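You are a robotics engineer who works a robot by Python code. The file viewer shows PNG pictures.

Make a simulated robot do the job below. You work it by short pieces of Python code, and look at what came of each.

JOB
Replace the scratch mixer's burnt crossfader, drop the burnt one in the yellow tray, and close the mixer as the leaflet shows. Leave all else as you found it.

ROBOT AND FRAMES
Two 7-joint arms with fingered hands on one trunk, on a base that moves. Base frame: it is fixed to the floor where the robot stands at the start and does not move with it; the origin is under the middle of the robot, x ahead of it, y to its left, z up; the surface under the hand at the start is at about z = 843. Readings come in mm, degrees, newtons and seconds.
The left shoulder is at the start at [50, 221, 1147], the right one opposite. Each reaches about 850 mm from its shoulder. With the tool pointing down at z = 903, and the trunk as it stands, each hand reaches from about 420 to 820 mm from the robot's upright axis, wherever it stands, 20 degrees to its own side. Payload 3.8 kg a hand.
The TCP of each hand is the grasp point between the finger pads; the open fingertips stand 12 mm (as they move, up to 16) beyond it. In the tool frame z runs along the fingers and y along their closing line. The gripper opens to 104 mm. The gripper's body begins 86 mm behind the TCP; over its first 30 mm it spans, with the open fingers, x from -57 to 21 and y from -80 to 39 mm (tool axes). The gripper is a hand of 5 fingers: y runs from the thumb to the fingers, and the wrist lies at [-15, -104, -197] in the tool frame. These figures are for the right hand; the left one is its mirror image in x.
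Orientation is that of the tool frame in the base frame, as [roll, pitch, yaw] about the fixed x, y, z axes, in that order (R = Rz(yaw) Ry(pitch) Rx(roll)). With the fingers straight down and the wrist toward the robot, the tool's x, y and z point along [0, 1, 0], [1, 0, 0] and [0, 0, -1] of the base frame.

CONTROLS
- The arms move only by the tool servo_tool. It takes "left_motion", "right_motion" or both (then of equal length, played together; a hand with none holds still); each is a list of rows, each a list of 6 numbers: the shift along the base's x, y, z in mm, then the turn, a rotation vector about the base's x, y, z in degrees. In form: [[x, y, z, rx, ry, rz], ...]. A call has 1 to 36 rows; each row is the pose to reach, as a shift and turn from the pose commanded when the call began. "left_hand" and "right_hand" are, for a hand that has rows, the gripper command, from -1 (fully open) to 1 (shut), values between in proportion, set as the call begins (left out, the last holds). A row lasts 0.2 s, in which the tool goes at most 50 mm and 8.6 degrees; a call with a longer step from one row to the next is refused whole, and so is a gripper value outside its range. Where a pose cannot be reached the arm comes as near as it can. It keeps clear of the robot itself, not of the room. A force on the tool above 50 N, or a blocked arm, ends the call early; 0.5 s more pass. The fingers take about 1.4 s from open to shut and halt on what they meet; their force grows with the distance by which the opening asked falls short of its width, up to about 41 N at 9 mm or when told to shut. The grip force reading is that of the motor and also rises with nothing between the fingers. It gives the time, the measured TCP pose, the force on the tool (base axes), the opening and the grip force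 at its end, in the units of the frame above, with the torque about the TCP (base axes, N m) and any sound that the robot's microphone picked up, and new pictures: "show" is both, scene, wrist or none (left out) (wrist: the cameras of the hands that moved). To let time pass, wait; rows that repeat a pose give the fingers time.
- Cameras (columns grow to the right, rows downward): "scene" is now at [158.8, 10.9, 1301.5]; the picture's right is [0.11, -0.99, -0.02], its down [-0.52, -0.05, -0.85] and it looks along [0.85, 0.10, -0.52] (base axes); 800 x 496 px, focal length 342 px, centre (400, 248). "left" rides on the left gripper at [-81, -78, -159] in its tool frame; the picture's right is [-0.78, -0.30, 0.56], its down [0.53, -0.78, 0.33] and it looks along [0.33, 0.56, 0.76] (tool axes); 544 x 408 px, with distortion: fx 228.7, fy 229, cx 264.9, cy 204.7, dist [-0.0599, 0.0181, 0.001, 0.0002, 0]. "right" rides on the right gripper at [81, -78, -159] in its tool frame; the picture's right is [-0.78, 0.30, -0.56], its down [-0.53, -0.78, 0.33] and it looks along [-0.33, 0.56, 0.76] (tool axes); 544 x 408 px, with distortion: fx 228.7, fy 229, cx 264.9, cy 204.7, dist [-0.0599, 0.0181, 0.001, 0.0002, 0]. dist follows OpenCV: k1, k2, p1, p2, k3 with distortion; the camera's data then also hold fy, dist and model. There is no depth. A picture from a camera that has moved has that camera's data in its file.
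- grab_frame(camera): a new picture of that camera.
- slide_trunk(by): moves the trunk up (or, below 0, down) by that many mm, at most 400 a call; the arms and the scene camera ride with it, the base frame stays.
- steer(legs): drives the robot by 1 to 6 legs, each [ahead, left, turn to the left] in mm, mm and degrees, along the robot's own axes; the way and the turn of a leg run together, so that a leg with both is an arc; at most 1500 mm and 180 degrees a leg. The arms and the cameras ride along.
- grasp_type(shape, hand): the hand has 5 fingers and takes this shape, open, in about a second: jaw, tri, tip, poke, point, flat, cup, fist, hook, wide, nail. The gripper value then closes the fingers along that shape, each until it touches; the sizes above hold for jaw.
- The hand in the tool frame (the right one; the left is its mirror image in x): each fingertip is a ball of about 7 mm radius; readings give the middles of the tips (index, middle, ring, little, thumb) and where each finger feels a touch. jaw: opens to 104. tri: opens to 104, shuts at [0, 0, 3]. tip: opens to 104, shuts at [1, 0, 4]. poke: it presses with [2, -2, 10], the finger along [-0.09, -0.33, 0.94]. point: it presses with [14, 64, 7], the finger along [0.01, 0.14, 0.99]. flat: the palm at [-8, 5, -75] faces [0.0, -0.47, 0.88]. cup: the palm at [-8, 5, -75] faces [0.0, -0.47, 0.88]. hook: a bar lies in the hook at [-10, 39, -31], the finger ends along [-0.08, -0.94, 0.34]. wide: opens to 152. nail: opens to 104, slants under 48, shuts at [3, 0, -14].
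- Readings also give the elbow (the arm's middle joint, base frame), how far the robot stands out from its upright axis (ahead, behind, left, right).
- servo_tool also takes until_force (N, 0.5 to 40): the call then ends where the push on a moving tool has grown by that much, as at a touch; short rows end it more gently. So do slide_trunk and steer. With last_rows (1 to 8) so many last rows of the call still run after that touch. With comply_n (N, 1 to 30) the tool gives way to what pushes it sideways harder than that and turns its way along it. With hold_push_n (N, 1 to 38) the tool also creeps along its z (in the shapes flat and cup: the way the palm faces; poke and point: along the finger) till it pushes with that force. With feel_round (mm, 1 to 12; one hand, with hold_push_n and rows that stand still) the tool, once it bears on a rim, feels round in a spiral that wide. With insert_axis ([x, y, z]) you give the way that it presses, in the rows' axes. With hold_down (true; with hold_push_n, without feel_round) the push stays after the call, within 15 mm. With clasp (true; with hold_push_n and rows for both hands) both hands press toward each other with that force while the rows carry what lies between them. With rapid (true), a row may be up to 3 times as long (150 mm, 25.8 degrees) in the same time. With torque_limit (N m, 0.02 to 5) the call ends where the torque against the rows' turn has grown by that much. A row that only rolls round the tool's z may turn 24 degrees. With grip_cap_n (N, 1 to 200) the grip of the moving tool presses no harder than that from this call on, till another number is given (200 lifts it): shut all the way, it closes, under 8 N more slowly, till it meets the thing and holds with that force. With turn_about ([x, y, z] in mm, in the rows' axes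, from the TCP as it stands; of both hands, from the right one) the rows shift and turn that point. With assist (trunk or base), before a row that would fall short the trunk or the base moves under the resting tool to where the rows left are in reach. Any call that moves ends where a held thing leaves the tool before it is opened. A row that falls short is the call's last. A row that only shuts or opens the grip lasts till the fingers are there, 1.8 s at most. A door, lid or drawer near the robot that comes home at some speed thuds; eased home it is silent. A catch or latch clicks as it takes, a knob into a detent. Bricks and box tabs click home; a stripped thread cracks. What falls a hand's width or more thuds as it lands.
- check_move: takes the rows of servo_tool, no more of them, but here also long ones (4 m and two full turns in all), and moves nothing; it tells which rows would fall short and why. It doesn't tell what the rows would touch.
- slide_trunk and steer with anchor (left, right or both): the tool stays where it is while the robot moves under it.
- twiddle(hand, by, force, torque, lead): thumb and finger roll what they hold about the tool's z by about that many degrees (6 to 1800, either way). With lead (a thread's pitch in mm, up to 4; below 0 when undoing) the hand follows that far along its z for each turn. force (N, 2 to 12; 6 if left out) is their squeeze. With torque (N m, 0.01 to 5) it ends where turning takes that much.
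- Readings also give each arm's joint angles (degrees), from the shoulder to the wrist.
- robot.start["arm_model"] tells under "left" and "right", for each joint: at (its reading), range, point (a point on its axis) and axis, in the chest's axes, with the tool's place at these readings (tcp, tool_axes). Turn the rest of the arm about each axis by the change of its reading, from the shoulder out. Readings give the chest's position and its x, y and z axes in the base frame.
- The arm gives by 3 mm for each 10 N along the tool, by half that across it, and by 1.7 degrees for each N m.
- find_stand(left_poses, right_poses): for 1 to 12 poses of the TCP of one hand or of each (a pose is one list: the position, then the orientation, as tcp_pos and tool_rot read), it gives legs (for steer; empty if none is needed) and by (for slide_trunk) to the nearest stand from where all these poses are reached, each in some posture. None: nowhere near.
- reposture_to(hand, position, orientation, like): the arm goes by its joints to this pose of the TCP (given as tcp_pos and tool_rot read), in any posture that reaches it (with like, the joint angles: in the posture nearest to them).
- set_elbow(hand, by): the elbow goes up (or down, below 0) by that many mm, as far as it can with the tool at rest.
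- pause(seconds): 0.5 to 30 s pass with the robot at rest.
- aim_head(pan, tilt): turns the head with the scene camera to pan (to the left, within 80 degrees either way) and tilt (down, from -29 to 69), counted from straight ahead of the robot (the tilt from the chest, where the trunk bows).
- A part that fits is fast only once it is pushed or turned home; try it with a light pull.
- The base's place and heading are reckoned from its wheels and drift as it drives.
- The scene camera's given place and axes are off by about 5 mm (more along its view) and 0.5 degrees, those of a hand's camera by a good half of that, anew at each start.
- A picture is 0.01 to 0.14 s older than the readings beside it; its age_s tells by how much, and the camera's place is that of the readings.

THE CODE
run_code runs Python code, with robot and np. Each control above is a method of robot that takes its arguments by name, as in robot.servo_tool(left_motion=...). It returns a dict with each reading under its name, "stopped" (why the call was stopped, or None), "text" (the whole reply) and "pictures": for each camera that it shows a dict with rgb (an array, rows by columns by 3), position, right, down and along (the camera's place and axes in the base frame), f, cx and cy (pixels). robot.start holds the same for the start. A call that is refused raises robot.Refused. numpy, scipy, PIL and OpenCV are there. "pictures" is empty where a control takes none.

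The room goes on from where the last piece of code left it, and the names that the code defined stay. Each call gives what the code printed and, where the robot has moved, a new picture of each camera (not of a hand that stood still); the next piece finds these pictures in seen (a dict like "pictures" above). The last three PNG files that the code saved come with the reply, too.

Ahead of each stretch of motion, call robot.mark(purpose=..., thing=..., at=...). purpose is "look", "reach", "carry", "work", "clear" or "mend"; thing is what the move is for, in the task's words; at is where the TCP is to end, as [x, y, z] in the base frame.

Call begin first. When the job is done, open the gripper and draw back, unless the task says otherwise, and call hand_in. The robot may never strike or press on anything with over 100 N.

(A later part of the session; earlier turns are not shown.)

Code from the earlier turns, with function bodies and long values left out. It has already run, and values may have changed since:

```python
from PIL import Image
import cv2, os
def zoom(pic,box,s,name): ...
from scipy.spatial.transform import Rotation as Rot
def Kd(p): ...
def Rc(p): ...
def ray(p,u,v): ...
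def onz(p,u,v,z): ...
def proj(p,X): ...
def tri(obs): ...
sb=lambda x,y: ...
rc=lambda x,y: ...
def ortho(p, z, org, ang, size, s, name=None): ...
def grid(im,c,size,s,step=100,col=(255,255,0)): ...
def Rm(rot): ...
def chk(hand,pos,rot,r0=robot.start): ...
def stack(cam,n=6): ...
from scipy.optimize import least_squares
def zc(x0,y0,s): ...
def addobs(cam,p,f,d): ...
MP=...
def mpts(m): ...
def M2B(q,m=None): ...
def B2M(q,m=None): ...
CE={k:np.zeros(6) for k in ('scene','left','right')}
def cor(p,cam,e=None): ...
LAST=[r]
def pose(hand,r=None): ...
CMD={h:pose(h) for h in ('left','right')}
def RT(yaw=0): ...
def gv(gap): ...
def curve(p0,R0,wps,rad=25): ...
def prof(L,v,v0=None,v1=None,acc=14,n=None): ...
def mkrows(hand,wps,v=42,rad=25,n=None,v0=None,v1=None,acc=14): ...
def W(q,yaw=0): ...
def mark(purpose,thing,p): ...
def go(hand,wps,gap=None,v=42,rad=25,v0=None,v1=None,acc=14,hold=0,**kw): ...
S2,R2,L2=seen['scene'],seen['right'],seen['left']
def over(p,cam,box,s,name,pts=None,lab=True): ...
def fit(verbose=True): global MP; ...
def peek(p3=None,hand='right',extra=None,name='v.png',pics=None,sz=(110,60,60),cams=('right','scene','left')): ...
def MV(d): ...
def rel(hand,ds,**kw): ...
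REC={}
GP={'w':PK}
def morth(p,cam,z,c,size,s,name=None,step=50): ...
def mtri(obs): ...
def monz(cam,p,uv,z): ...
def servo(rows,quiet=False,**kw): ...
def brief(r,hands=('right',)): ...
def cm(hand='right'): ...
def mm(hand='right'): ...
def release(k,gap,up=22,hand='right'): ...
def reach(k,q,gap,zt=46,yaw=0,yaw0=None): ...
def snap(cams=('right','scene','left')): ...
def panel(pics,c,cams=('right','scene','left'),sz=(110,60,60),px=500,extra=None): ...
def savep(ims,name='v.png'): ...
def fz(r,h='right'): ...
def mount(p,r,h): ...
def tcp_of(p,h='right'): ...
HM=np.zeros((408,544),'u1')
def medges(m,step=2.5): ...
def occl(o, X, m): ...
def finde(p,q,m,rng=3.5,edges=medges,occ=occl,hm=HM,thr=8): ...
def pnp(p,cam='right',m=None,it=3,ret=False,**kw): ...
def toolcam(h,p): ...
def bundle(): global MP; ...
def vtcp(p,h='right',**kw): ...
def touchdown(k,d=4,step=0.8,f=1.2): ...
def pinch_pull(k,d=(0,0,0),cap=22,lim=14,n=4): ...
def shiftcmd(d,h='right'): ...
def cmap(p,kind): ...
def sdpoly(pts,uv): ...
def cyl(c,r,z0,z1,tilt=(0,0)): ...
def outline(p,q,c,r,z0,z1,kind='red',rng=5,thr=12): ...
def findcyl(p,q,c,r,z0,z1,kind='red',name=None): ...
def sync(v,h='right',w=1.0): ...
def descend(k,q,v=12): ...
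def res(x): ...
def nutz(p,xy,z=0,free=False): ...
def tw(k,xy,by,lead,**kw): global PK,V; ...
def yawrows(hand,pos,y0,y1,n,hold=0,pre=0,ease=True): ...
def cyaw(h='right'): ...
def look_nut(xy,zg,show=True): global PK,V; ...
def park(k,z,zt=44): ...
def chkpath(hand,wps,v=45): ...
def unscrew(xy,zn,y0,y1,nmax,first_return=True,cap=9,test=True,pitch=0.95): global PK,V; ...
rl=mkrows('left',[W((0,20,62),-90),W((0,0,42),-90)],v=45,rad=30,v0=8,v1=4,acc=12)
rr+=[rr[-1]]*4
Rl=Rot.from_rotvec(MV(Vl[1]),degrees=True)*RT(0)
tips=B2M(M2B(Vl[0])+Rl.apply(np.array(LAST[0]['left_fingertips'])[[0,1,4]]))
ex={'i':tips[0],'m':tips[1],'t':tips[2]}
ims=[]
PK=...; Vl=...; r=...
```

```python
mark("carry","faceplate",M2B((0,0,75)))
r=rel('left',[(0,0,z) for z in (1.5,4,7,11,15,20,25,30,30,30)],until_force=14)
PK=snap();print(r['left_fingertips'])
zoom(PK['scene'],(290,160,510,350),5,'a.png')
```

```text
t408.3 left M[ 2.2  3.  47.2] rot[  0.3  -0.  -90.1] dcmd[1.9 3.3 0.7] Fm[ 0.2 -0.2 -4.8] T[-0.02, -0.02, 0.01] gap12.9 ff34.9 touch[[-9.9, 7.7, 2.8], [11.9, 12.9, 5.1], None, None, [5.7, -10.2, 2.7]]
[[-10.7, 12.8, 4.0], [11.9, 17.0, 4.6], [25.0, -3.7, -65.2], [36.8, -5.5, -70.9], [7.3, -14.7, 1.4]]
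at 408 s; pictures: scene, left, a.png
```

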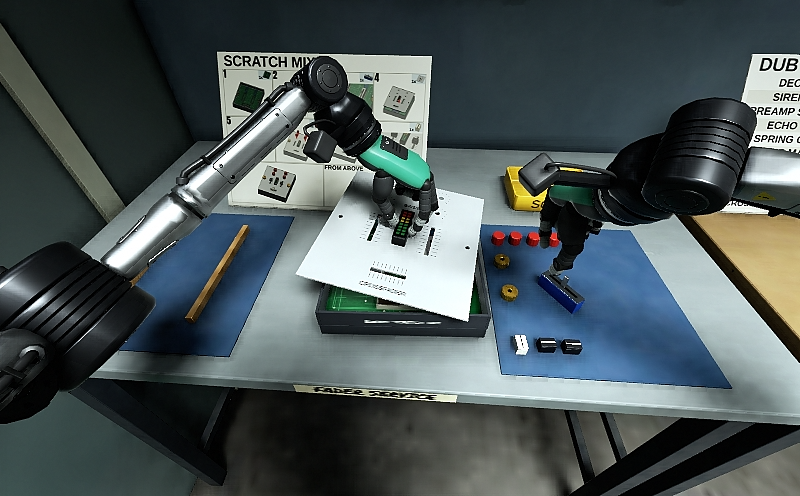

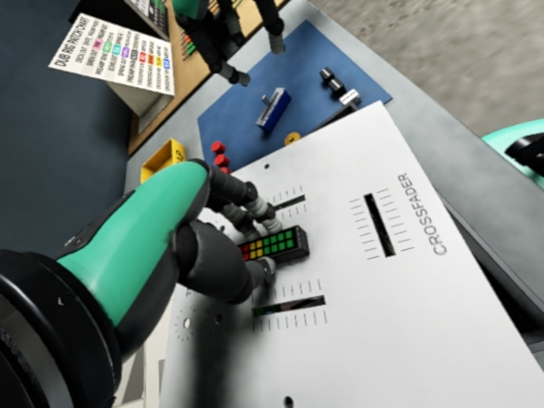

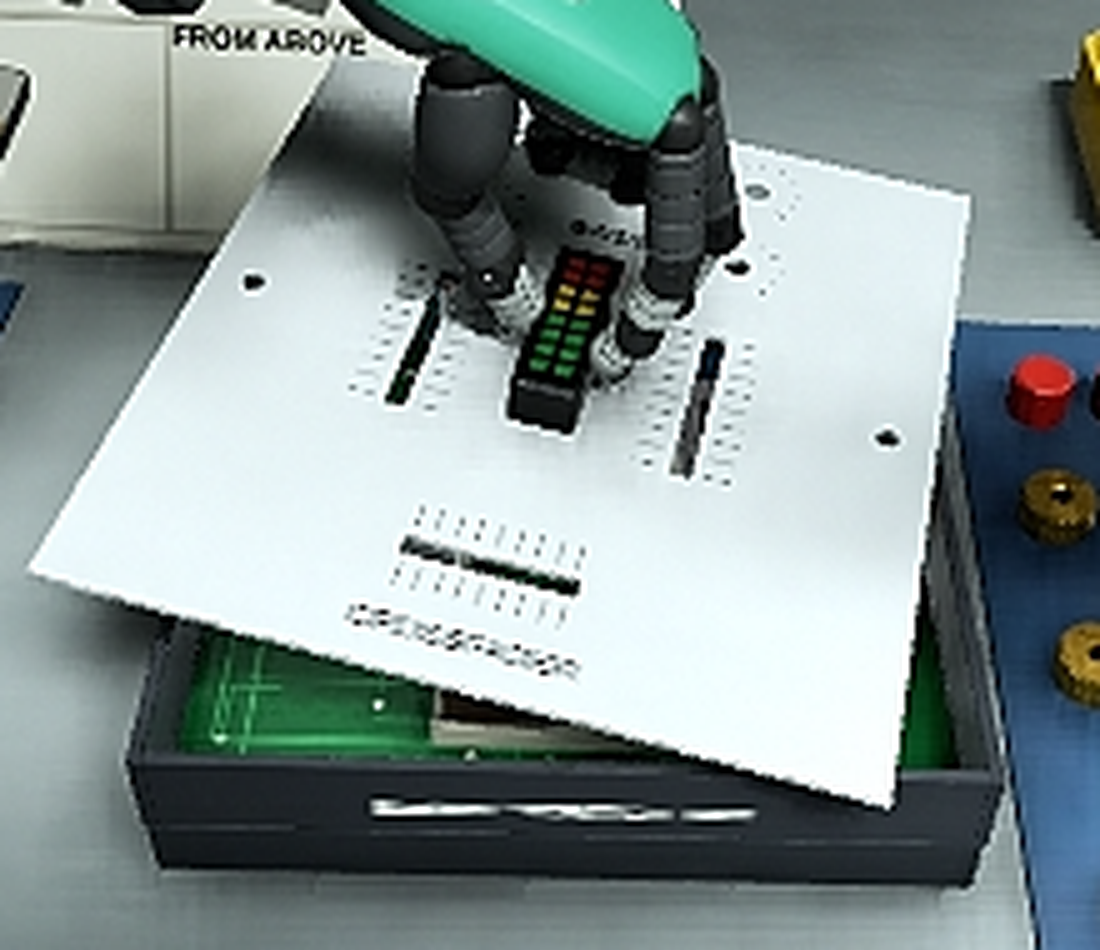

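```python
def camM(q): return B2M(q['position']),Rot.from_euler('z',-MP['yaw'],degrees=True).as_matrix()@Rc(q)
def mkcam(p,pos,Rm_):
    q=dict(p);q['position']=M2B(pos);R=Rot.from_euler('z',MP['yaw'],degrees=True).as_matrix()@Rm_;q['right'],q['down'],q['along']=R.T;return q
def virt(q,T):
    o,R=camM(q);Rt=Rot.from_rotvec(T[3:],degrees=True).as_matrix();return mkcam(q,Rt.T@(o-T[:3]),Rt.T@R)
def Tap(T,X): return Rot.from_rotvec(T[3:],degrees=True).apply(np.array(X,float))+T[:3]
def occ_meter(o,X,m):
    bad=np.zeros(len(X),bool)
    for z in (0,4,8,12,16,19):
        Q=X+(o-X)*(z/o[2]);bad|=(abs(Q[:,0])<34)&(abs(Q[:,1])<13)
    return bad
def plate_pose(views,T,pr=None):
    # views: [(cam,pic,corrected camera)]
    T=np.array(T,float);E=medges(MP)
    for rng in (5,3,2):
        Fs=[finde(p,virt(q,T),MP,rng,occ=occ_meter,hm=(HM[:,::-1] if c=='left' else HM if c=='right' else None)) for c,p,q in views]
        def res(T): return np.concatenate([((proj(q,M2B(Tap(T,E[F[:,0].astype(int),:3])))-F[:,1:3])*F[:,3:]).sum(1)/0.5 for (c,p,q),F in zip(views,Fs) if len(F)])
        s=least_squares(res,T,loss='cauchy');T=s.x
    return T,len(s.fun),float(np.median(abs(s.fun))*0.5)
f=zc(290,160,5);qs=cor(PK['scene'],'scene');ql=cor(PK['left'],'left')
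ob=[(qs,(-130,120,0),f(29,570)),(qs,(-130,-120,0),f(890,808)),(qs,(130,-120,0),f(971,196)),(qs,(0,104,0),f(254,282)),(qs,(0,-104,0),f(887,438)),(ql,(-130,-120,0),(381,100)),(ql,(0,-104,0),(267,166)),(ql,(0,104,0),(289,402)),(ql,(-88,-26,0),(366,193)),(ql,(-88,26,0),(392,255))]
s=least_squares(lambda T:np.concatenate([proj(q,M2B(Tap(T,X)))[0]-uv for q,X,uv in ob]),[0,0,30,0,0,-13.]);print(s.x,np.abs(s.fun).max())
TP=s.x
for c in ('left','scene','right'): print(c,plate_pose([(c,PK[c],cor(PK[c],c))],TP))
def inhand(p,T):
    q=cor(p,'left');T2,n,e=plate_pose([('left',p,q)],T);t=cor(toolcam('left',p),'left');o,R=camM(virt(q,T2));Rt=R@Rc(t).T
    # tool pose in the plate's frame
    return T2,o-Rt@t['position'],(Rot.from_matrix(Rt)*Rm([180,0,0]).inv()).as_rotvec(degrees=True),n,e
print(inhand(GP['plate']['left'],np.zeros(6)));print(inhand(PK['left'],TP))
LIFT1=PK
```

```text
[  7.22   1.48  28.19   6.61  -3.45 -12.18] 1.8715156552426038
left (array([  7.97,   1.37,  27.75,   5.79,  -3.66, -12.08]), 177, 0.14051897823977563)
scene (array([  6.65,   3.06,  28.05,   6.22,  -3.44, -12.43]), 305, 0.13357149264635457)
right (array([  6.39,   4.11,  27.78,   6.51,  -3.48, -12.37]), 164, 0.10743317412539395)
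(array([ 1.72, -1.36,  0.25,  0.01, -0.36,  0.09]), array([ 0.04,  1.48, 16.78]), array([-0.14,  0.16, -0.26]), 176, 0.15929854855196462)
(array([  7.97,   1.37,  27.75,   5.79,  -3.66, -12.08]), array([-3.42,  0.7 , 18.39]), array([-5.75,  3.61, 12.17]), 177, 0.14051897823977563)
at 408 s; pictures: none, as the robot has not moved
```

```python
def hand_for(Td,T,base=None):
    p0,R0=base or CMD['left'];Rz=Rot.from_euler('z',MP['yaw'],degrees=True)
    dR=Rot.from_rotvec(Td[3:],degrees=True)*Rot.from_rotvec(T[3:],degrees=True).inv()
    return M2B(dR.apply(B2M(p0)-T[:3])+Td[:3]),Rz*dR*Rz.inv()*R0
TP=np.array([6.6,3.4,27.9,6.2,-3.5,-12.3])
w0=hand_for(TP+[0,0,10,0,0,0],TP)
w1=hand_for(np.array([0,10,58,0,0,-2.]),TP);w2=hand_for(np.array([0,290,52,0,0,-2.]),TP);w3=hand_for(np.array([0,388,10,0,0,-2.]),TP);w4=hand_for(np.array([0,388,-22,0,0,-2.]),TP)
print(chkpath('left',[w0,w1,w2,w3,w4],30))
mark("carry","faceplate",w4[0])
r=go('left',[w0,w1,w2,w3,w4],v=30,rad=25,v0=5,v1=3,acc=5);print(r['left_fingertips'],r['left_joint angles'])
PK=snap();TP=np.array([0,388,-22,0,0,-2.])
print(inhand(PK['left'],TP));print(plate_pose([('scene',PK['scene'],cor(PK['scene'],'scene'))],TP))
zoom(PK['scene'],(300,185,510,345),6,'a.png');zoom(PK['right'],(0,0,260,290),4,'b.png')
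```

```text
every row is in reach
t413.2 left M[ -3.2 389.9  -0.7] rot[ -7.3  -2.  -79.4] dcmd[1.3 4.5 2. ] F[ 0.5 -0.5 -5.6] T[0.02, -0.04, 0.07] gap12.9 ff34.8 touch[[-9.5, 10.3, 3.1], [10.1, 7.2, 3.5], None, None, [-3.5, -13.7, 3.5]]
[[-9.0, 14.1, 4.0], [10.1, 10.7, 3.2], [25.0, -3.7, -65.2], [36.8, -5.5, -70.9], [-2.7, -17.5, 3.6]] [70.6, 42.7, -32.9, 41.2, 92.0, -101.8, -86.5]
(array([ -0.39, 389.21, -20.41,  -2.97,  -4.88,   0.73]), array([-2.2 , -2.75, 19.52]), array([-2.85,  8.21,  9.95]), 21, 0.4320449753810324)
(array([ 23.31, 415.81, -49.15,   1.58,  -6.27,  -3.09]), 116, 0.5867422531692974)
at 413 s; pictures: scene, left, a.png, b.png
```

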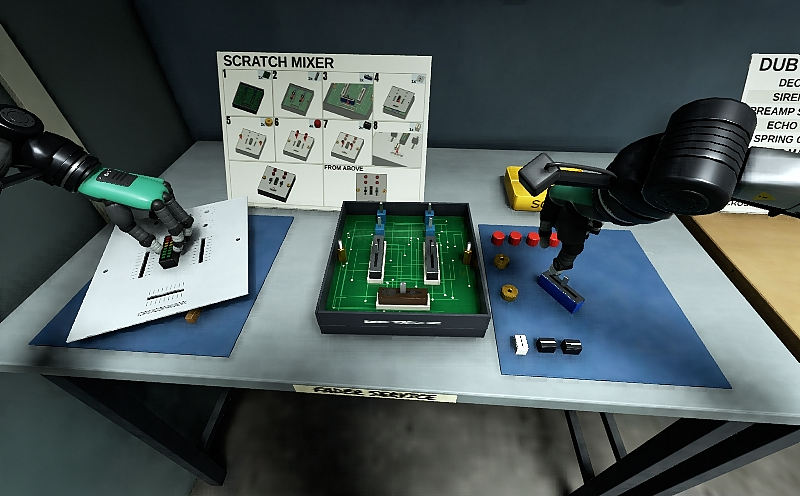

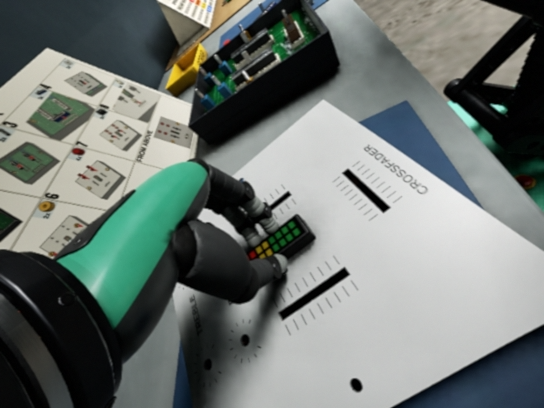

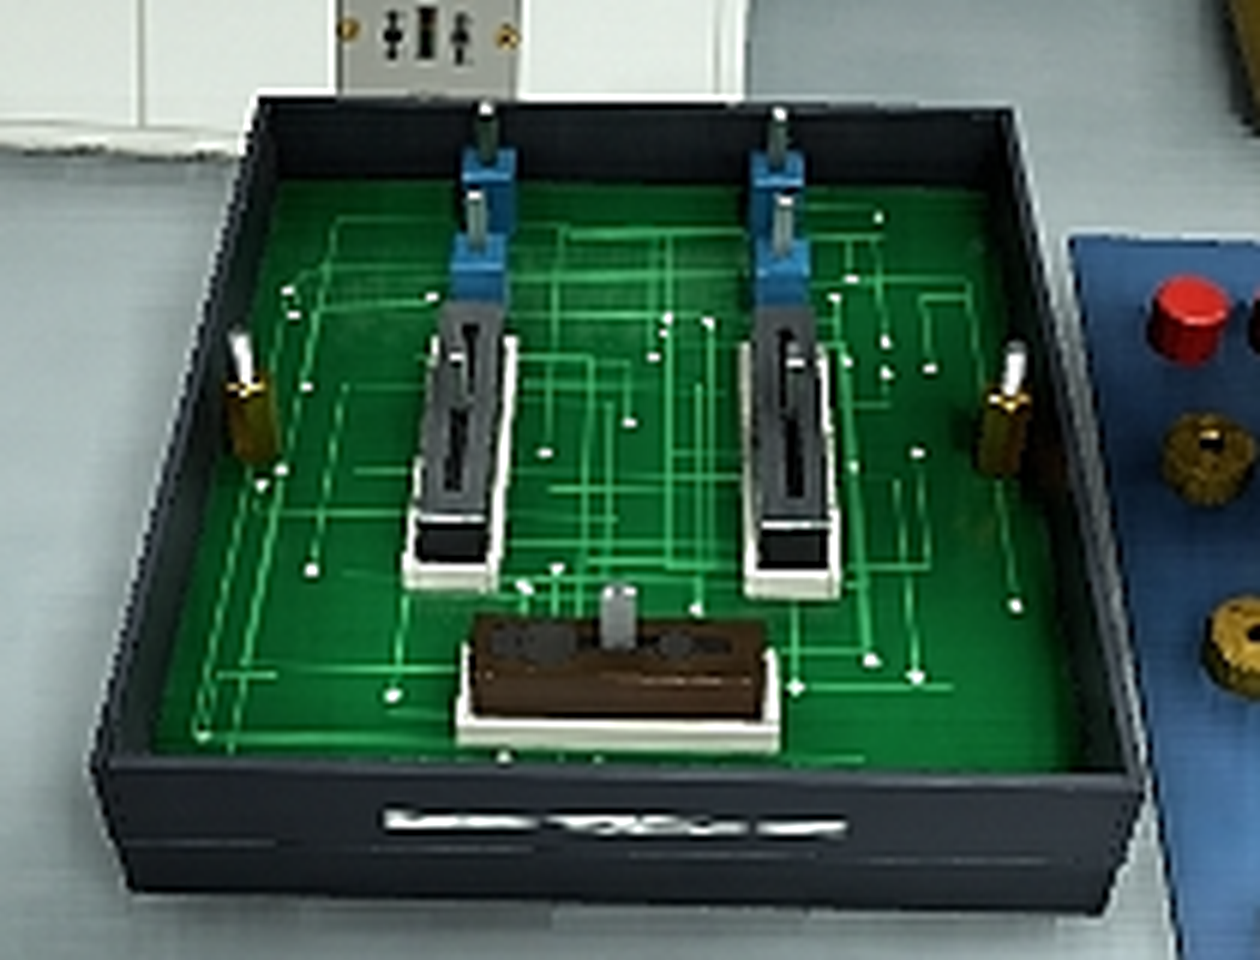

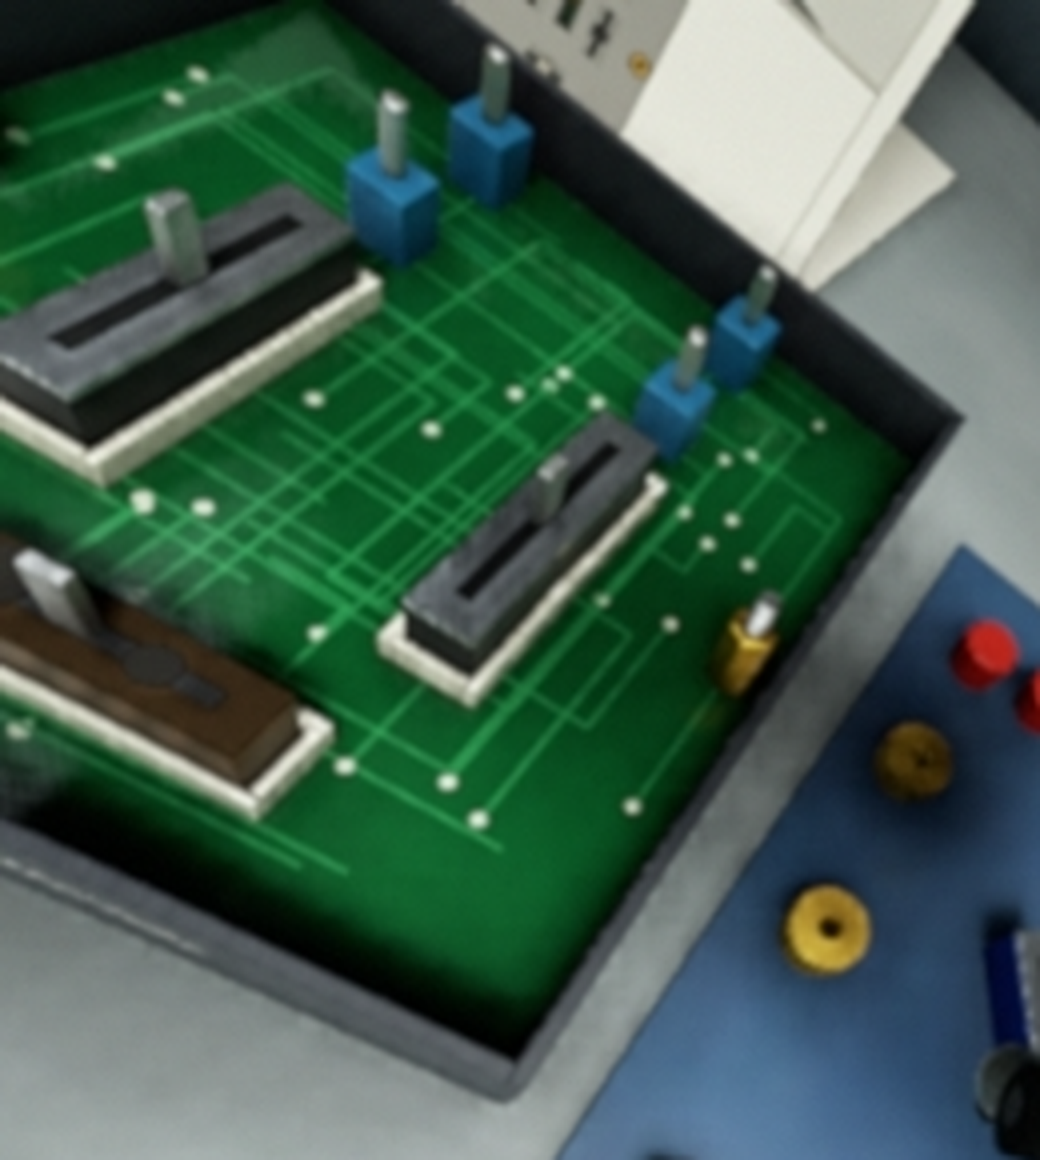

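```python
OPEN=PK
PK2=snap()
qs=cor(PK['scene'],'scene');ql=cor(PK['left'],'left')
ob=[(qs,(-130,120,0),(68,341)),(qs,(-130,-120,0),(248,294)),(qs,(130,-120,0),(246,198)),(ql,(-130,-120,0),(323,99)),(ql,(0,104,0),(356,385)),(ql,(-88,-26,0),(346,171)),(ql,(-88,26,0),(386,209)),(ql,(63,45,0),(245,340)),(ql,(105,45,0),(208,364))]
s=least_squares(lambda T:np.concatenate([proj(q,M2B(Tap(T,X)))[0]-uv for q,X,uv in ob]),[0,388,-22,0,0,15.]);print(s.x,np.abs(s.fun).max())
TP=s.x
for pk in (PK,PK2):
    print(inhand(pk['left'],TP));print(plate_pose([('scene',pk['scene'],cor(pk['scene'],'scene'))],TP))
f=zc(0,0,1)
zoom(S2,(80,210,270,335),6,'a.png');zoom(L2,(270,220,510,408),5,'b.png')
```

```text
[ -6.36 386.09 -21.33  -2.62  -0.82  19.83] 2.124168636859565
(array([ -6.52, 386.1 , -20.22,  -3.09,  -1.69,  19.87]), array([ 2.99, -0.64, 19.13]), array([-2.35,  6.  , -9.33]), 179, 0.15501749611017565)
(array([ -7.02, 386.34, -20.03,  -3.29,  -1.17,  19.31]), 315, 0.10505333651849603)
(array([ -6.52, 386.09, -20.21,  -3.09,  -1.69,  19.87]), array([ 2.99, -0.64, 19.13]), array([-2.35,  6.  , -9.33]), 179, 0.14706498591476422)
(array([ -7.05, 386.34, -20.03,  -3.3 ,  -1.16,  19.32]), 313, 0.10648475575837332)
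at 413 s; pictures: a.png, b.png
```

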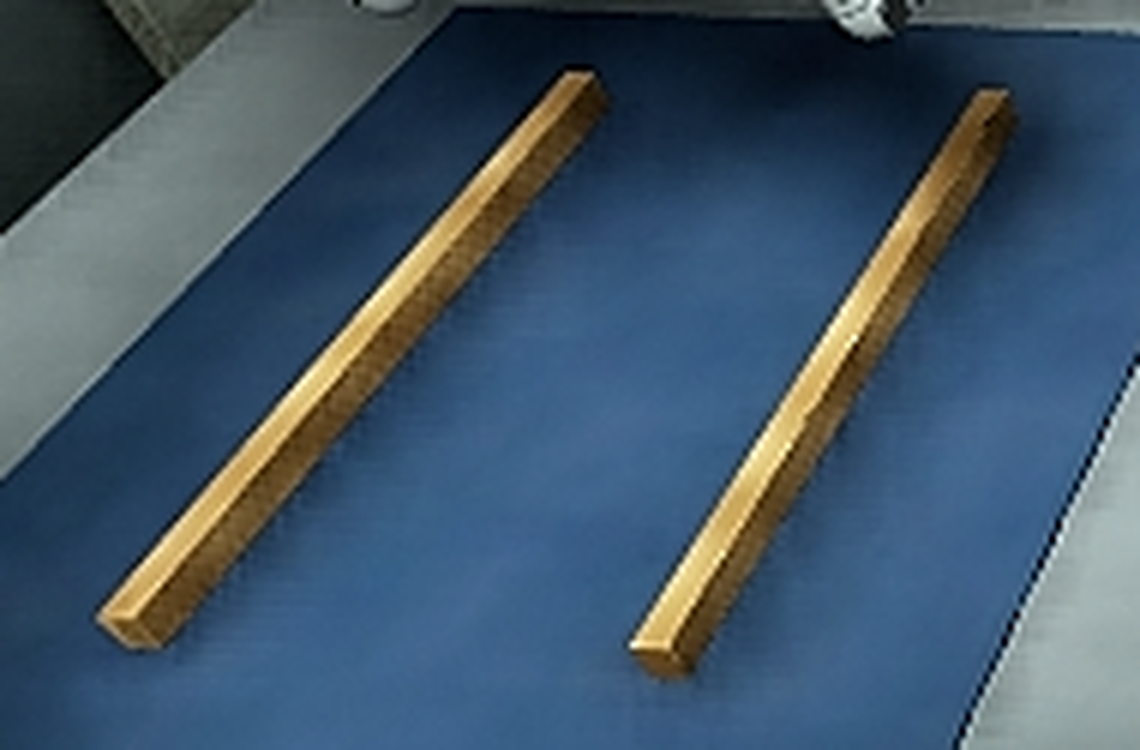

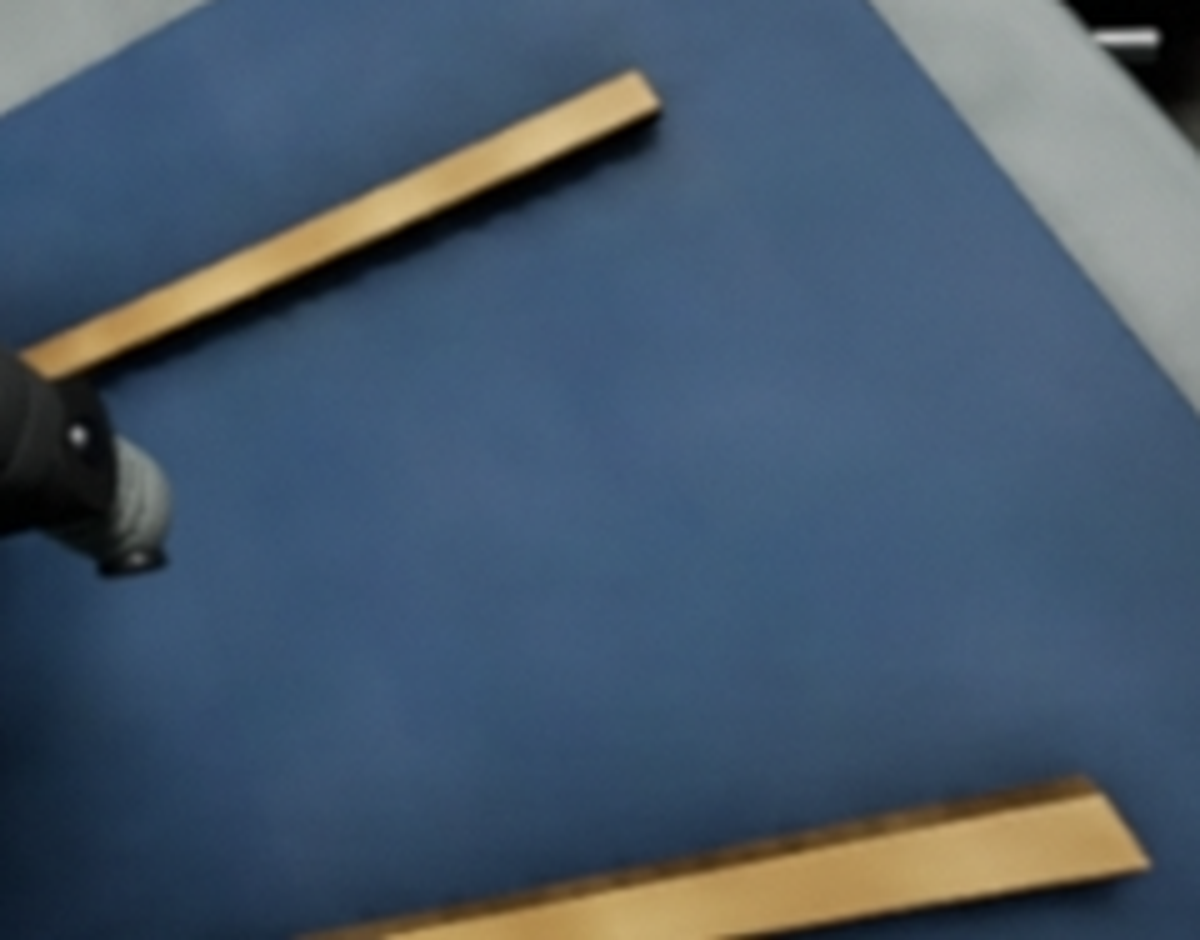

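```python
f=zc(80,210,6);g=zc(270,220,5)
B=[mtri([('scene',S2,f(*a)),('left',L2,g(*b))]) for a,b in (((631,648),(661,105)),((671,648),(638,68)),((99,620),(1151,866)),((134,620),(1103,793)))]
print(B);zb=np.mean([b[0][2] for b in B]);print(zb,monz('scene',S2,f(992,92),zb),monz('scene',S2,f(578,73),zb))
TP=np.array([-6.8,386.2,-20.1,-3.2,-1.4,19.5])
yb=np.mean([b[0][1] for b in B])-3.5
w=hand_for(np.array([-3,yb,-24,0,0,-2.]),TP);w2=hand_for(np.array([-3,yb,zb+3+9,0,0,-2.]),TP)
print(yb,B2M(w2[0]),chkpath('left',[w,w2],15))
```

```text
[(array([-114.52,  326.48,  -44.98]), [0.5, 0.5]), (array([-114.68,  316.66,  -44.94]), [0.9, 0.9]), (array([-108.8 ,  466.58,  -46.06]), [0.5, 0.5]), (array([-109.23,  456.83,  -45.2 ]), [0.6, 0.6])]
-45.29432996328597 [103.12 312.99 -45.29] [109.33 453.15 -45.29]
388.1393114720411 [ -0.98 385.5  -16.06] left hand would fall short: row 7, 8, 9, 10 (row 7: the arm is stretched; short by 3.0 mm and 3.0 degrees; the last pose is in reach with the trunk moved by -50.0 mm; with assist the robot looks for a place from which the rows are in reach)
at 413 s; pictures: scene
```

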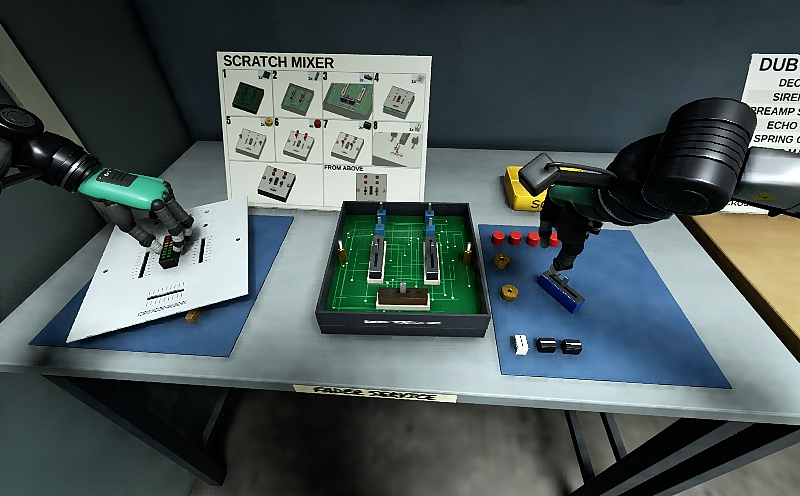

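```python
w=hand_for(np.array([-10,380,-25,0,0,14.]),TP);w2=hand_for(np.array([-10,380,zb+3+7,0,0,14.]),TP);w3=hand_for(np.array([-10,380,zb-3,0,0,14.]),TP)
t=chkpath('left',[w,w2,w3],15);print(t)
if t.startswith('every'):
    mark("carry","faceplate",w3[0])
    r=go('left',[w,w2],v=14,rad=8,v0=4,v1=2,acc=4)
    PK=snap();TP=np.array([-10,380,zb+10,0,0,14.]);print(inhand(PK['left'],TP));print(plate_pose([('scene',PK['scene'],cor(PK['scene'],'scene'))],TP))
    r=rel('left',[(0,0,-1.2*i) for i in range(1,13)],until_force=3.5)
    PK=snap();TP=np.array([-10,380,zb+3,0,0,14.]);print(inhand(PK['left'],TP));print(plate_pose([('scene',PK['scene'],cor(PK['scene'],'scene'))],TP))
```

```text
every row is in reach
t414.9 left M[ -6.4 381.2 -16.5] rot[ -6.    1.9 -85. ] dcmd[0.9 3.2 1.5] F[-0.3 -0.4 -5.2] T[-0.01, 0.01, 0.02] gap13.5 ff35.0 touch[[-5.1, 10.5, 2.9], [10.4, 9.9, 3.0], None, None, [0.9, -11.6, 2.4]]
(array([ -7.93, 378.98, -37.52,   0.87,   0.77,   7.2 ]), array([ 0.93,  0.48, 19.65]), array([-3.18,  4.65, -2.35]), 185, 0.1500912321696231)
(array([ -8.32, 380.61, -35.62,   0.53,   1.05,   7.26]), 318, 0.11159757833534867)
t416.9 left M[ -5.6 381.  -23. ] rot[ -6.    1.8 -84.9] dcmd[ 1.7  3.  -0. ] F[-0.6  0.1 -4.6] T[-0.11, 0.03, 0.05] gap13.4 ff34.5 touch[[-4.5, 10.0, 3.2], [9.9, 9.8, 3.8], None, None, [3.2, -11.7, 1.9]]
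   | stopped in row 7 (left hand): the force on the tool changed by as much as was asked; the commanded pose now lies on the row's line, as far along as the tool got
(array([ -6.21, 378.66, -43.76,  -0.02,  -0.21,   2.19]), array([ 0.16,  0.4 , 19.83]), array([-2.76,  5.51,  2.76]), 159, 0.12121651187333173)
(array([ -3.69, 381.33, -44.27,   0.19,   0.08,   1.77]), 319, 0.09574546951123303)
at 417 s; pictures: scene, left
```

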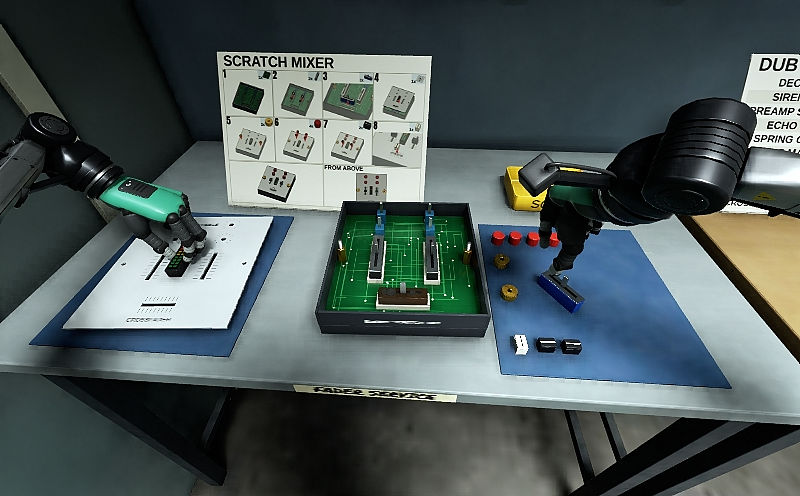

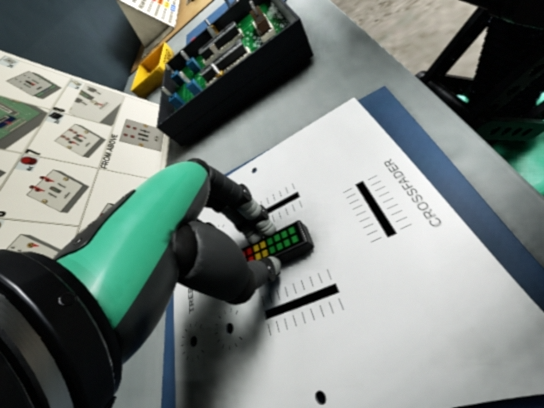

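```python
mark("clear","faceplate",CMD['left'][0]+[0,0,32])
p0,R0=CMD['left'];dr=(RT(-88)*R0.inv()).as_rotvec(degrees=True)
rows=[[0,0,-0.8,0,0,0]]*3+[[0,0,z]+[float(x) for x in dr*s] for z,s in ((4,0),(14,.3),(25,.7),(32,1))]
r=servo({'left':rows},left_hand=gv(34))
PK=snap();TP,n,e=plate_pose([('scene',PK['scene'],cor(PK['scene'],'scene')),('left',PK['left'],cor(PK['left'],'left'))],np.array([-5,380,-44,0,0,2.]));print(TP,n,e)
zoom(OPEN['scene'],(365,272,445,322),16,'a.png');zoom(OPEN['right'],(0,125,100,215),12,'b.png');zoom(OPEN['left'],(240,0,330,70),12,'c.png')
```

```text
t419.5 left M[ -5.1 381.8  10.8] rot[  0.3   0.  -88.2] dcmd[2.2 3.8 1.8] F[-0.4  0.4  0.6] T[0.01, -0.01, -0.02] gap35.5 ff0.1 touch
[ -5.53 379.29 -42.36   0.06   0.12   2.01] 539 0.2222119191782943
at 420 s; pictures: scene, left, a.png, b.png, c.png
```

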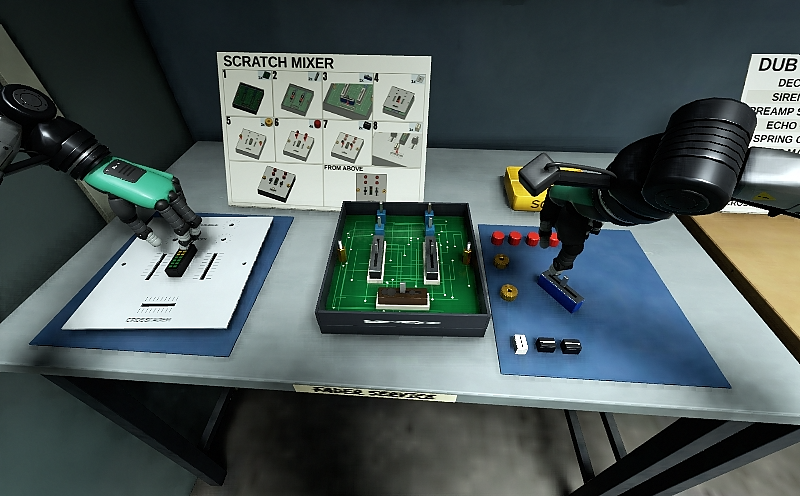

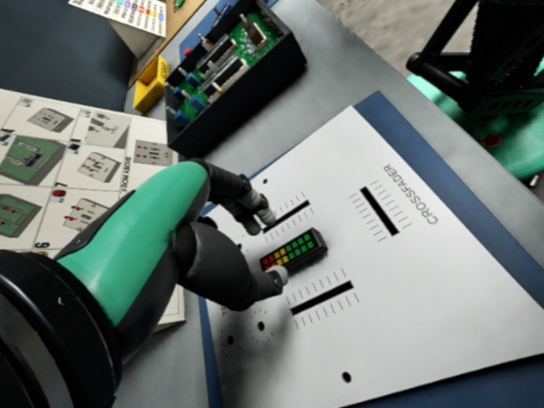

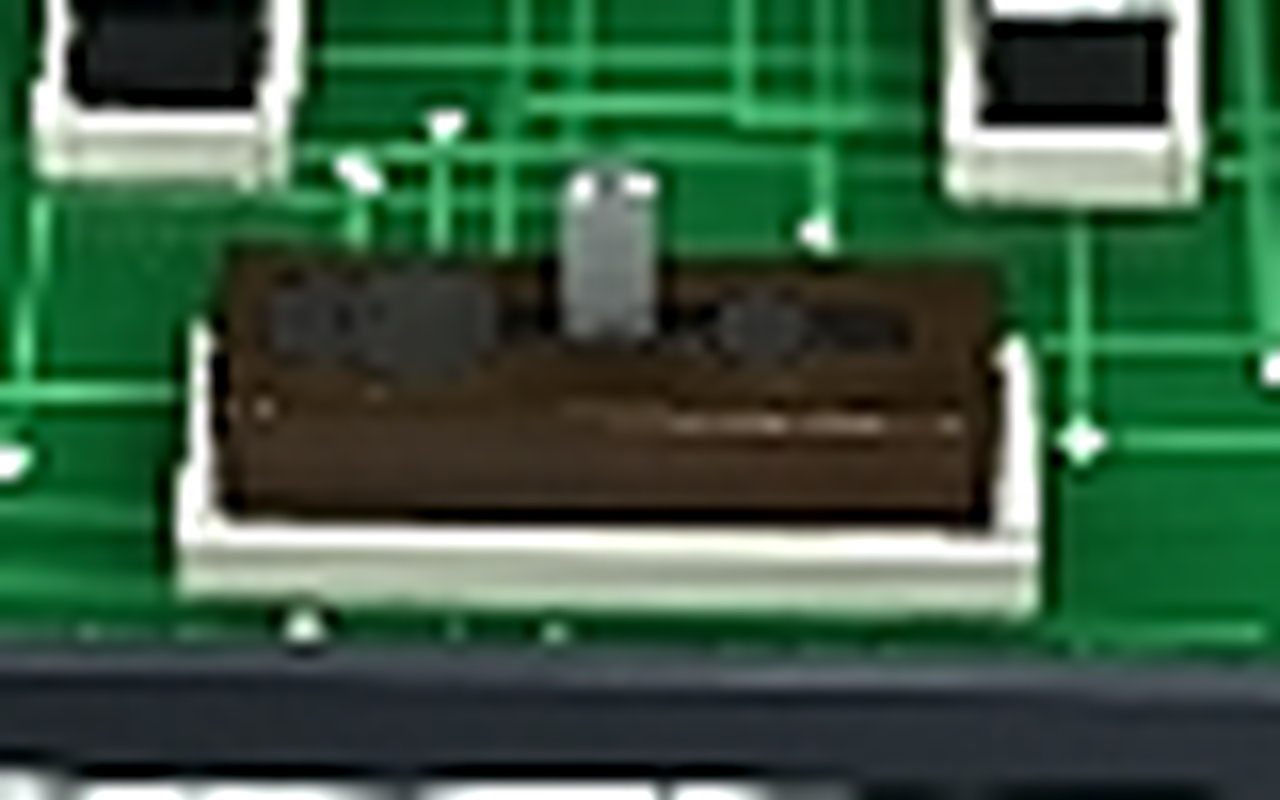

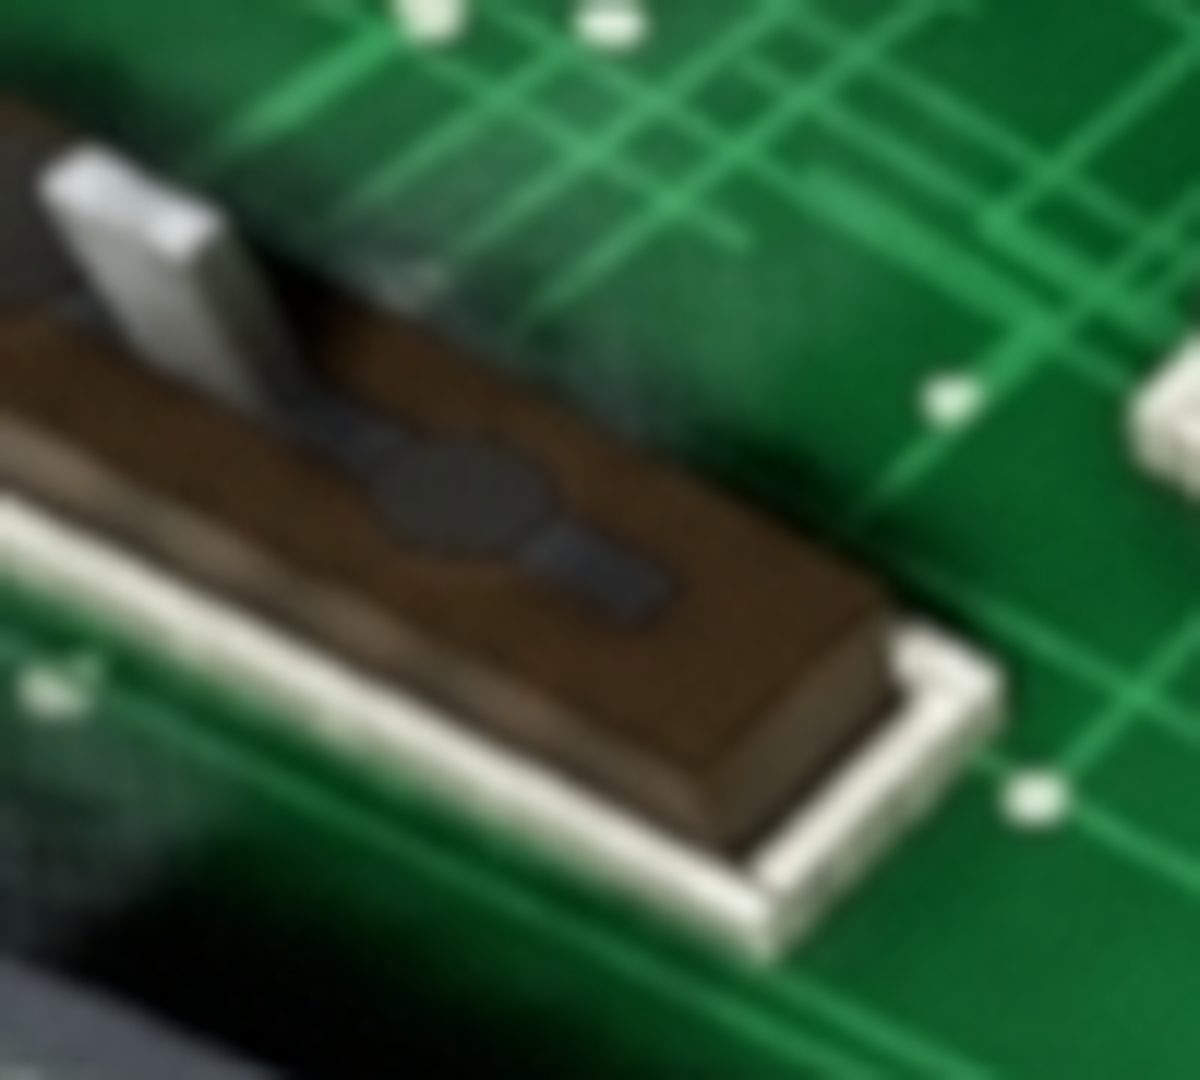

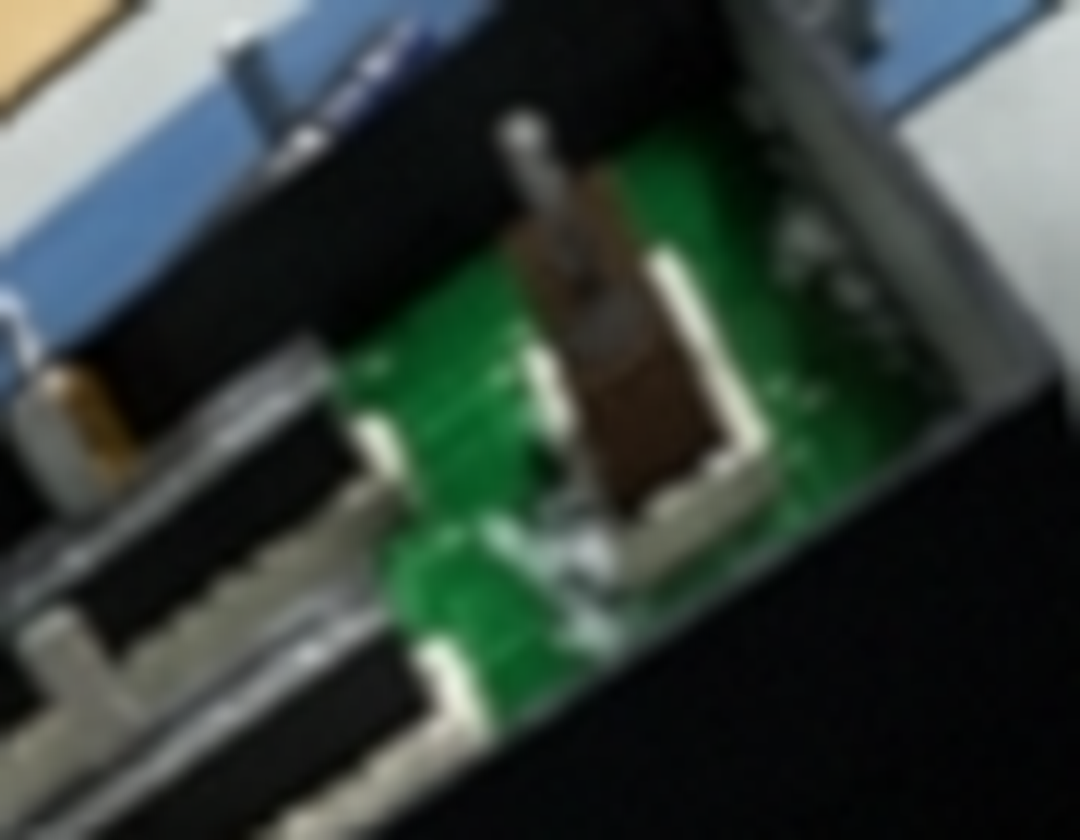

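```python
def flowshift(a,b,mask):
    ga,gb=[cv2.cvtColor(x['rgb'],cv2.COLOR_RGB2GRAY) for x in (a,b)]
    p0=cv2.goodFeaturesToTrack(ga,150,0.01,6,mask=mask);p1,st,er=cv2.calcOpticalFlowPyrLK(ga,gb,p0,None,winSize=(13,13))
    return p0[st[:,0]==1,0],p1[st[:,0]==1,0]
def carry_pose(a,qa,b,mask,z=-50):
    p0,p1=flowshift(a,b,mask);X=np.array([onz(qa,*u,MP['Z']+z) for u in p0]);q0=dict(qa);q0['rgb']=b['rgb']
    s=least_squares(lambda e:np.r_[(proj(cor(q0,None,e),X)-p1).ravel()/0.2,e/np.array([2,2,2,.2,.2,.2])],np.zeros(6),loss='cauchy');print('shift',np.median(p1-p0,0),s.x,len(p0))
    return cor(q0,None,s.x)
m=np.zeros((408,544),'u1');m[150:380,130:255]=255;m[150:290,130:200]=0;m[100:160,280:330]=255;m[0:60,215:240]=255
QR=carry_pose(GP['plate']['right'],pnp(GP['plate']['right']),OPEN['right'],m)
m=np.zeros((496,800),'u1');m[55:100,220:300]=255;m[300:400,480:740]=255;m[318:400,300:490]=255;m[130:205,225:300]=255;m[228:300,490:525]=255
QS=carry_pose(GP['plate']['scene'],pnp(GP['plate']['scene'],'scene'),OPEN['scene'],m)
f=zc(365,272,16);g=zc(0,125,12);F6=zc(300,185,6);G4=zc(0,0,4)
def t2(a,b): X,e=tri([(QS,*a),(QR,*b)]);return B2M(X),e
print('lever top',t2(f(612,182),g(130,203)))
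print('fader top FR',t2(f(975,425),g(700,770)),'BR',t2(f(1000,262),g(885,600)))
print('socket top FR',t2(f(1038,555),g(772,925)),'BR',t2(f(1026,335),g(1003,672)))
print('socket bot FR',t2(f(1036,612),g(770,962)))
for a,b in (((796,687),(345,766)),((871,660),(448,781)),((916,677),(479,819)),((1016,605),(632,806)),((697,609),(317,633)),((557,569),(203,508)),((629,422),(431,429)),((545,453),(314,398)),((918,453),(670,624)),((879,217),(819,425))): print('dot',t2(F6(*a),G4(*b)))
print('stud',t2(F6(1016,347),G4(771,598)),'shaft',t2(F6(785,199),G4(697,335)),t2(F6(779,114),G4(768,271)),t2(F6(475,194),G4(393,98)),'lever',t2(F6(795,358),G4(556,463)),t2(F6(456,355),G4(168,200)))
print('rim FR',t2(F6(1143,787),G4(512,1097)),'rim BR',t2(F6(1014,110),G4(963,417)))
```

```text
shift [0.22 0.3 ] [-0.85 -0.15  0.25  0.02  0.08 -0.04] 46
shift [ 0.14 -0.01] [ 0.53 -0.78  0.08 -0.08 -0.07  0.03] 139
lever top (array([-89.25,  -0.64,  15.13]), [0.2, 0.2])
fader top FR (array([-96.16, -34.21, -10.33]), [0.9, 0.9]) BR (array([-81.06, -36.51,  -5.33]), [0.7, 0.7])
socket top FR (array([-100.29,  -40.37,  -23.74]), [0.7, 0.7]) BR (array([-75.93, -40.03, -22.21]), [0.7, 0.7])
socket bot FR (array([-101.42,  -40.27,  -30.52]), [0.3, 0.3])
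dot (array([-80.81, -45.52, -31.4 ]), [0.4, 0.4])
dot (array([-71.84, -65.05, -31.12]), [0.3, 0.3])
dot (array([-76.25, -76.16, -31.99]), [0.2, 0.2])
dot (array([ -53.22, -104.22,  -30.37]), [0.3, 0.3])
dot (array([-55.51, -20.51, -31.59]), [0.2, 0.2])
dot (array([-42.26,  16.8 , -32.11]), [0.4, 0.4])
dot (array([ 13.7 ,  -1.52, -31.83]), [0.4, 0.4])
dot (array([  1.23,  22.12, -32.2 ]), [0.3, 0.3])
dot (array([  2.45, -83.23, -30.86]), [0.2, 0.2])
dot (array([109.62, -79.93, -32.46]), [0.0, 0.0])
stud (array([  -1.48, -104.27,   13.96]), [0.2, 0.2]) shaft (array([ 62.1 , -45.46,  12.21]), [0.1, 0.1]) (array([105.43, -45.33,  10.84]), [0.1, 0.1]) (array([63.37, 44.5 , 11.94]), [0.2, 0.2]) lever (array([ -4.37, -45.28,  12.26]), [0.5, 0.5]) (array([-4.88, 44.87, 12.  ]), [0.5, 0.5])
rim FR (array([-133.81, -118.37,    3.44]), [0.5, 0.5]) rim BR (array([ 119.86, -119.43,    3.03]), [0.2, 0.2])
at 420 s; pictures: none, as the robot has not moved
```

```python
from scipy import ndimage as ndi
ZB=-31.8
def dots(p):
    im=p['rgb'].astype(float);w=np.minimum(im[...,0],im[...,2]);bg=cv2.medianBlur(w.astype('u1'),13).astype(float)
    gr=cv2.medianBlur(p['rgb'],13).astype(float);green=(gr[...,1]>1.35*gr[...,0]+3)&(gr[...,1]>1.15*gr[...,2])
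    d=w-bg;lab,n=ndi.label((d>np.maximum(35,bg*1.2)));out=[]
    for i,sl in enumerate(ndi.find_objects(lab)):
        mk=lab[sl]==i+1;h,wd=mk.shape
        if max(h,wd)>11 or mk.sum()<2 or max(h,wd)>2.2*min(h,wd)+1:continue
        y0,y1,x0,x1=max(sl[0].start-1,0),sl[0].stop+1,max(sl[1].start-1,0),sl[1].stop+1
        ww=np.clip(d[y0:y1,x0:x1]-0.35*d[sl].max(),0,None);cy,cx=ndi.center_of_mass(ww)
        if green[int(y0+cy),int(x0+cx)]:out.append((x0+cx,y0+cy))
    return np.array(out)
def dotmap(p,q):
    X=np.array([B2M(onz(q,*u,MP['Z']+ZB)) for u in dots(p)]);return X[(abs(X[:,0])<124)&(abs(X[:,1])<115)]
DR=dotmap(OPEN['right'],QR);DS=dotmap(OPEN['scene'],QS);print(len(DR),len(DS))
dd=np.linalg.norm(DS[:,None]-DR[None],axis=2);mt=dd.min(1)<3.5;off=np.median(DR[dd.argmin(1)[mt]]-DS[mt],0);print(off,np.std(DR[dd.argmin(1)[mt]]-DS[mt],0),mt.sum())
DM=np.vstack([DR,DS[~mt]+off]);DW=np.r_[np.ones(len(DR)),np.full((~mt).sum(),0.5)]
def pnp_open(p,cam='right',vb=True):
    D=dots(p);e=np.zeros(6)
    for tol in (7,3):
        uv=proj(cor(p,cam,CE[cam]+e),M2B(DM));dd=np.linalg.norm(uv[:,None]-D[None],axis=2);ok=dd.min(1)<tol;U_=D[dd.argmin(1)[ok]]
        s=least_squares(lambda e:np.r_[((proj(cor(p,cam,CE[cam]+e),M2B(DM[ok]))-U_)*DW[ok,None]).ravel()/0.35,e/np.array([1,1,1,.07,.07,.07])],e,loss='cauchy');e=s.x
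    if vb:print('dots',ok.sum(),'res',round(float(np.median(abs(s.fun[:-6]))*.35),2),e)
    return cor(p,cam,CE[cam]+e)
def tcp_q(q,h='right'):
    t=cor(toolcam(h,q),h);R=Rot.from_matrix(Rc(q)@Rc(t).T)
    return B2M(q['position']-R.apply(t['position'])),Rot.from_euler('z',-MP['yaw'],degrees=True).apply((R*RT(0).inv()).as_rotvec(degrees=True))
mark("reach","burnt crossfader",M2B((-88,0,-8)))
r=go('right',[W((-88,-10,52)),W((-88,0,24))],gap=27,v=42,rad=25,v0=8,v1=3,acc=11)
PK=snap();q=pnp_open(PK['right']);V=tcp_q(q);print(V,cm())
zoom(PK['right'],(150,130,350,330),5,'a.png')
```

```text
33 53
[-0.48 -0.43  0.  ] [0.55 0.39 0.  ] 14
t421.7 right M[-87.6   2.   23.2] rot[-0.   0.2  0.2] dcmd[ 0.4  2.  -0.8] F[-0.5 -0.1 -0.1] T[0.01, 0.0, 0.03] gap29.3 ff0.0 touch
dots 17 res 0.1 [ 1.77 -0.18  0.78 -0.34  0.03  0.15]
(array([-88.17,  -0.45,  24.6 ]), array([-0.2 ,  0.38, -0.23])) [-88.  -0.  24.]
at 422 s; pictures: scene, right, a.png
```

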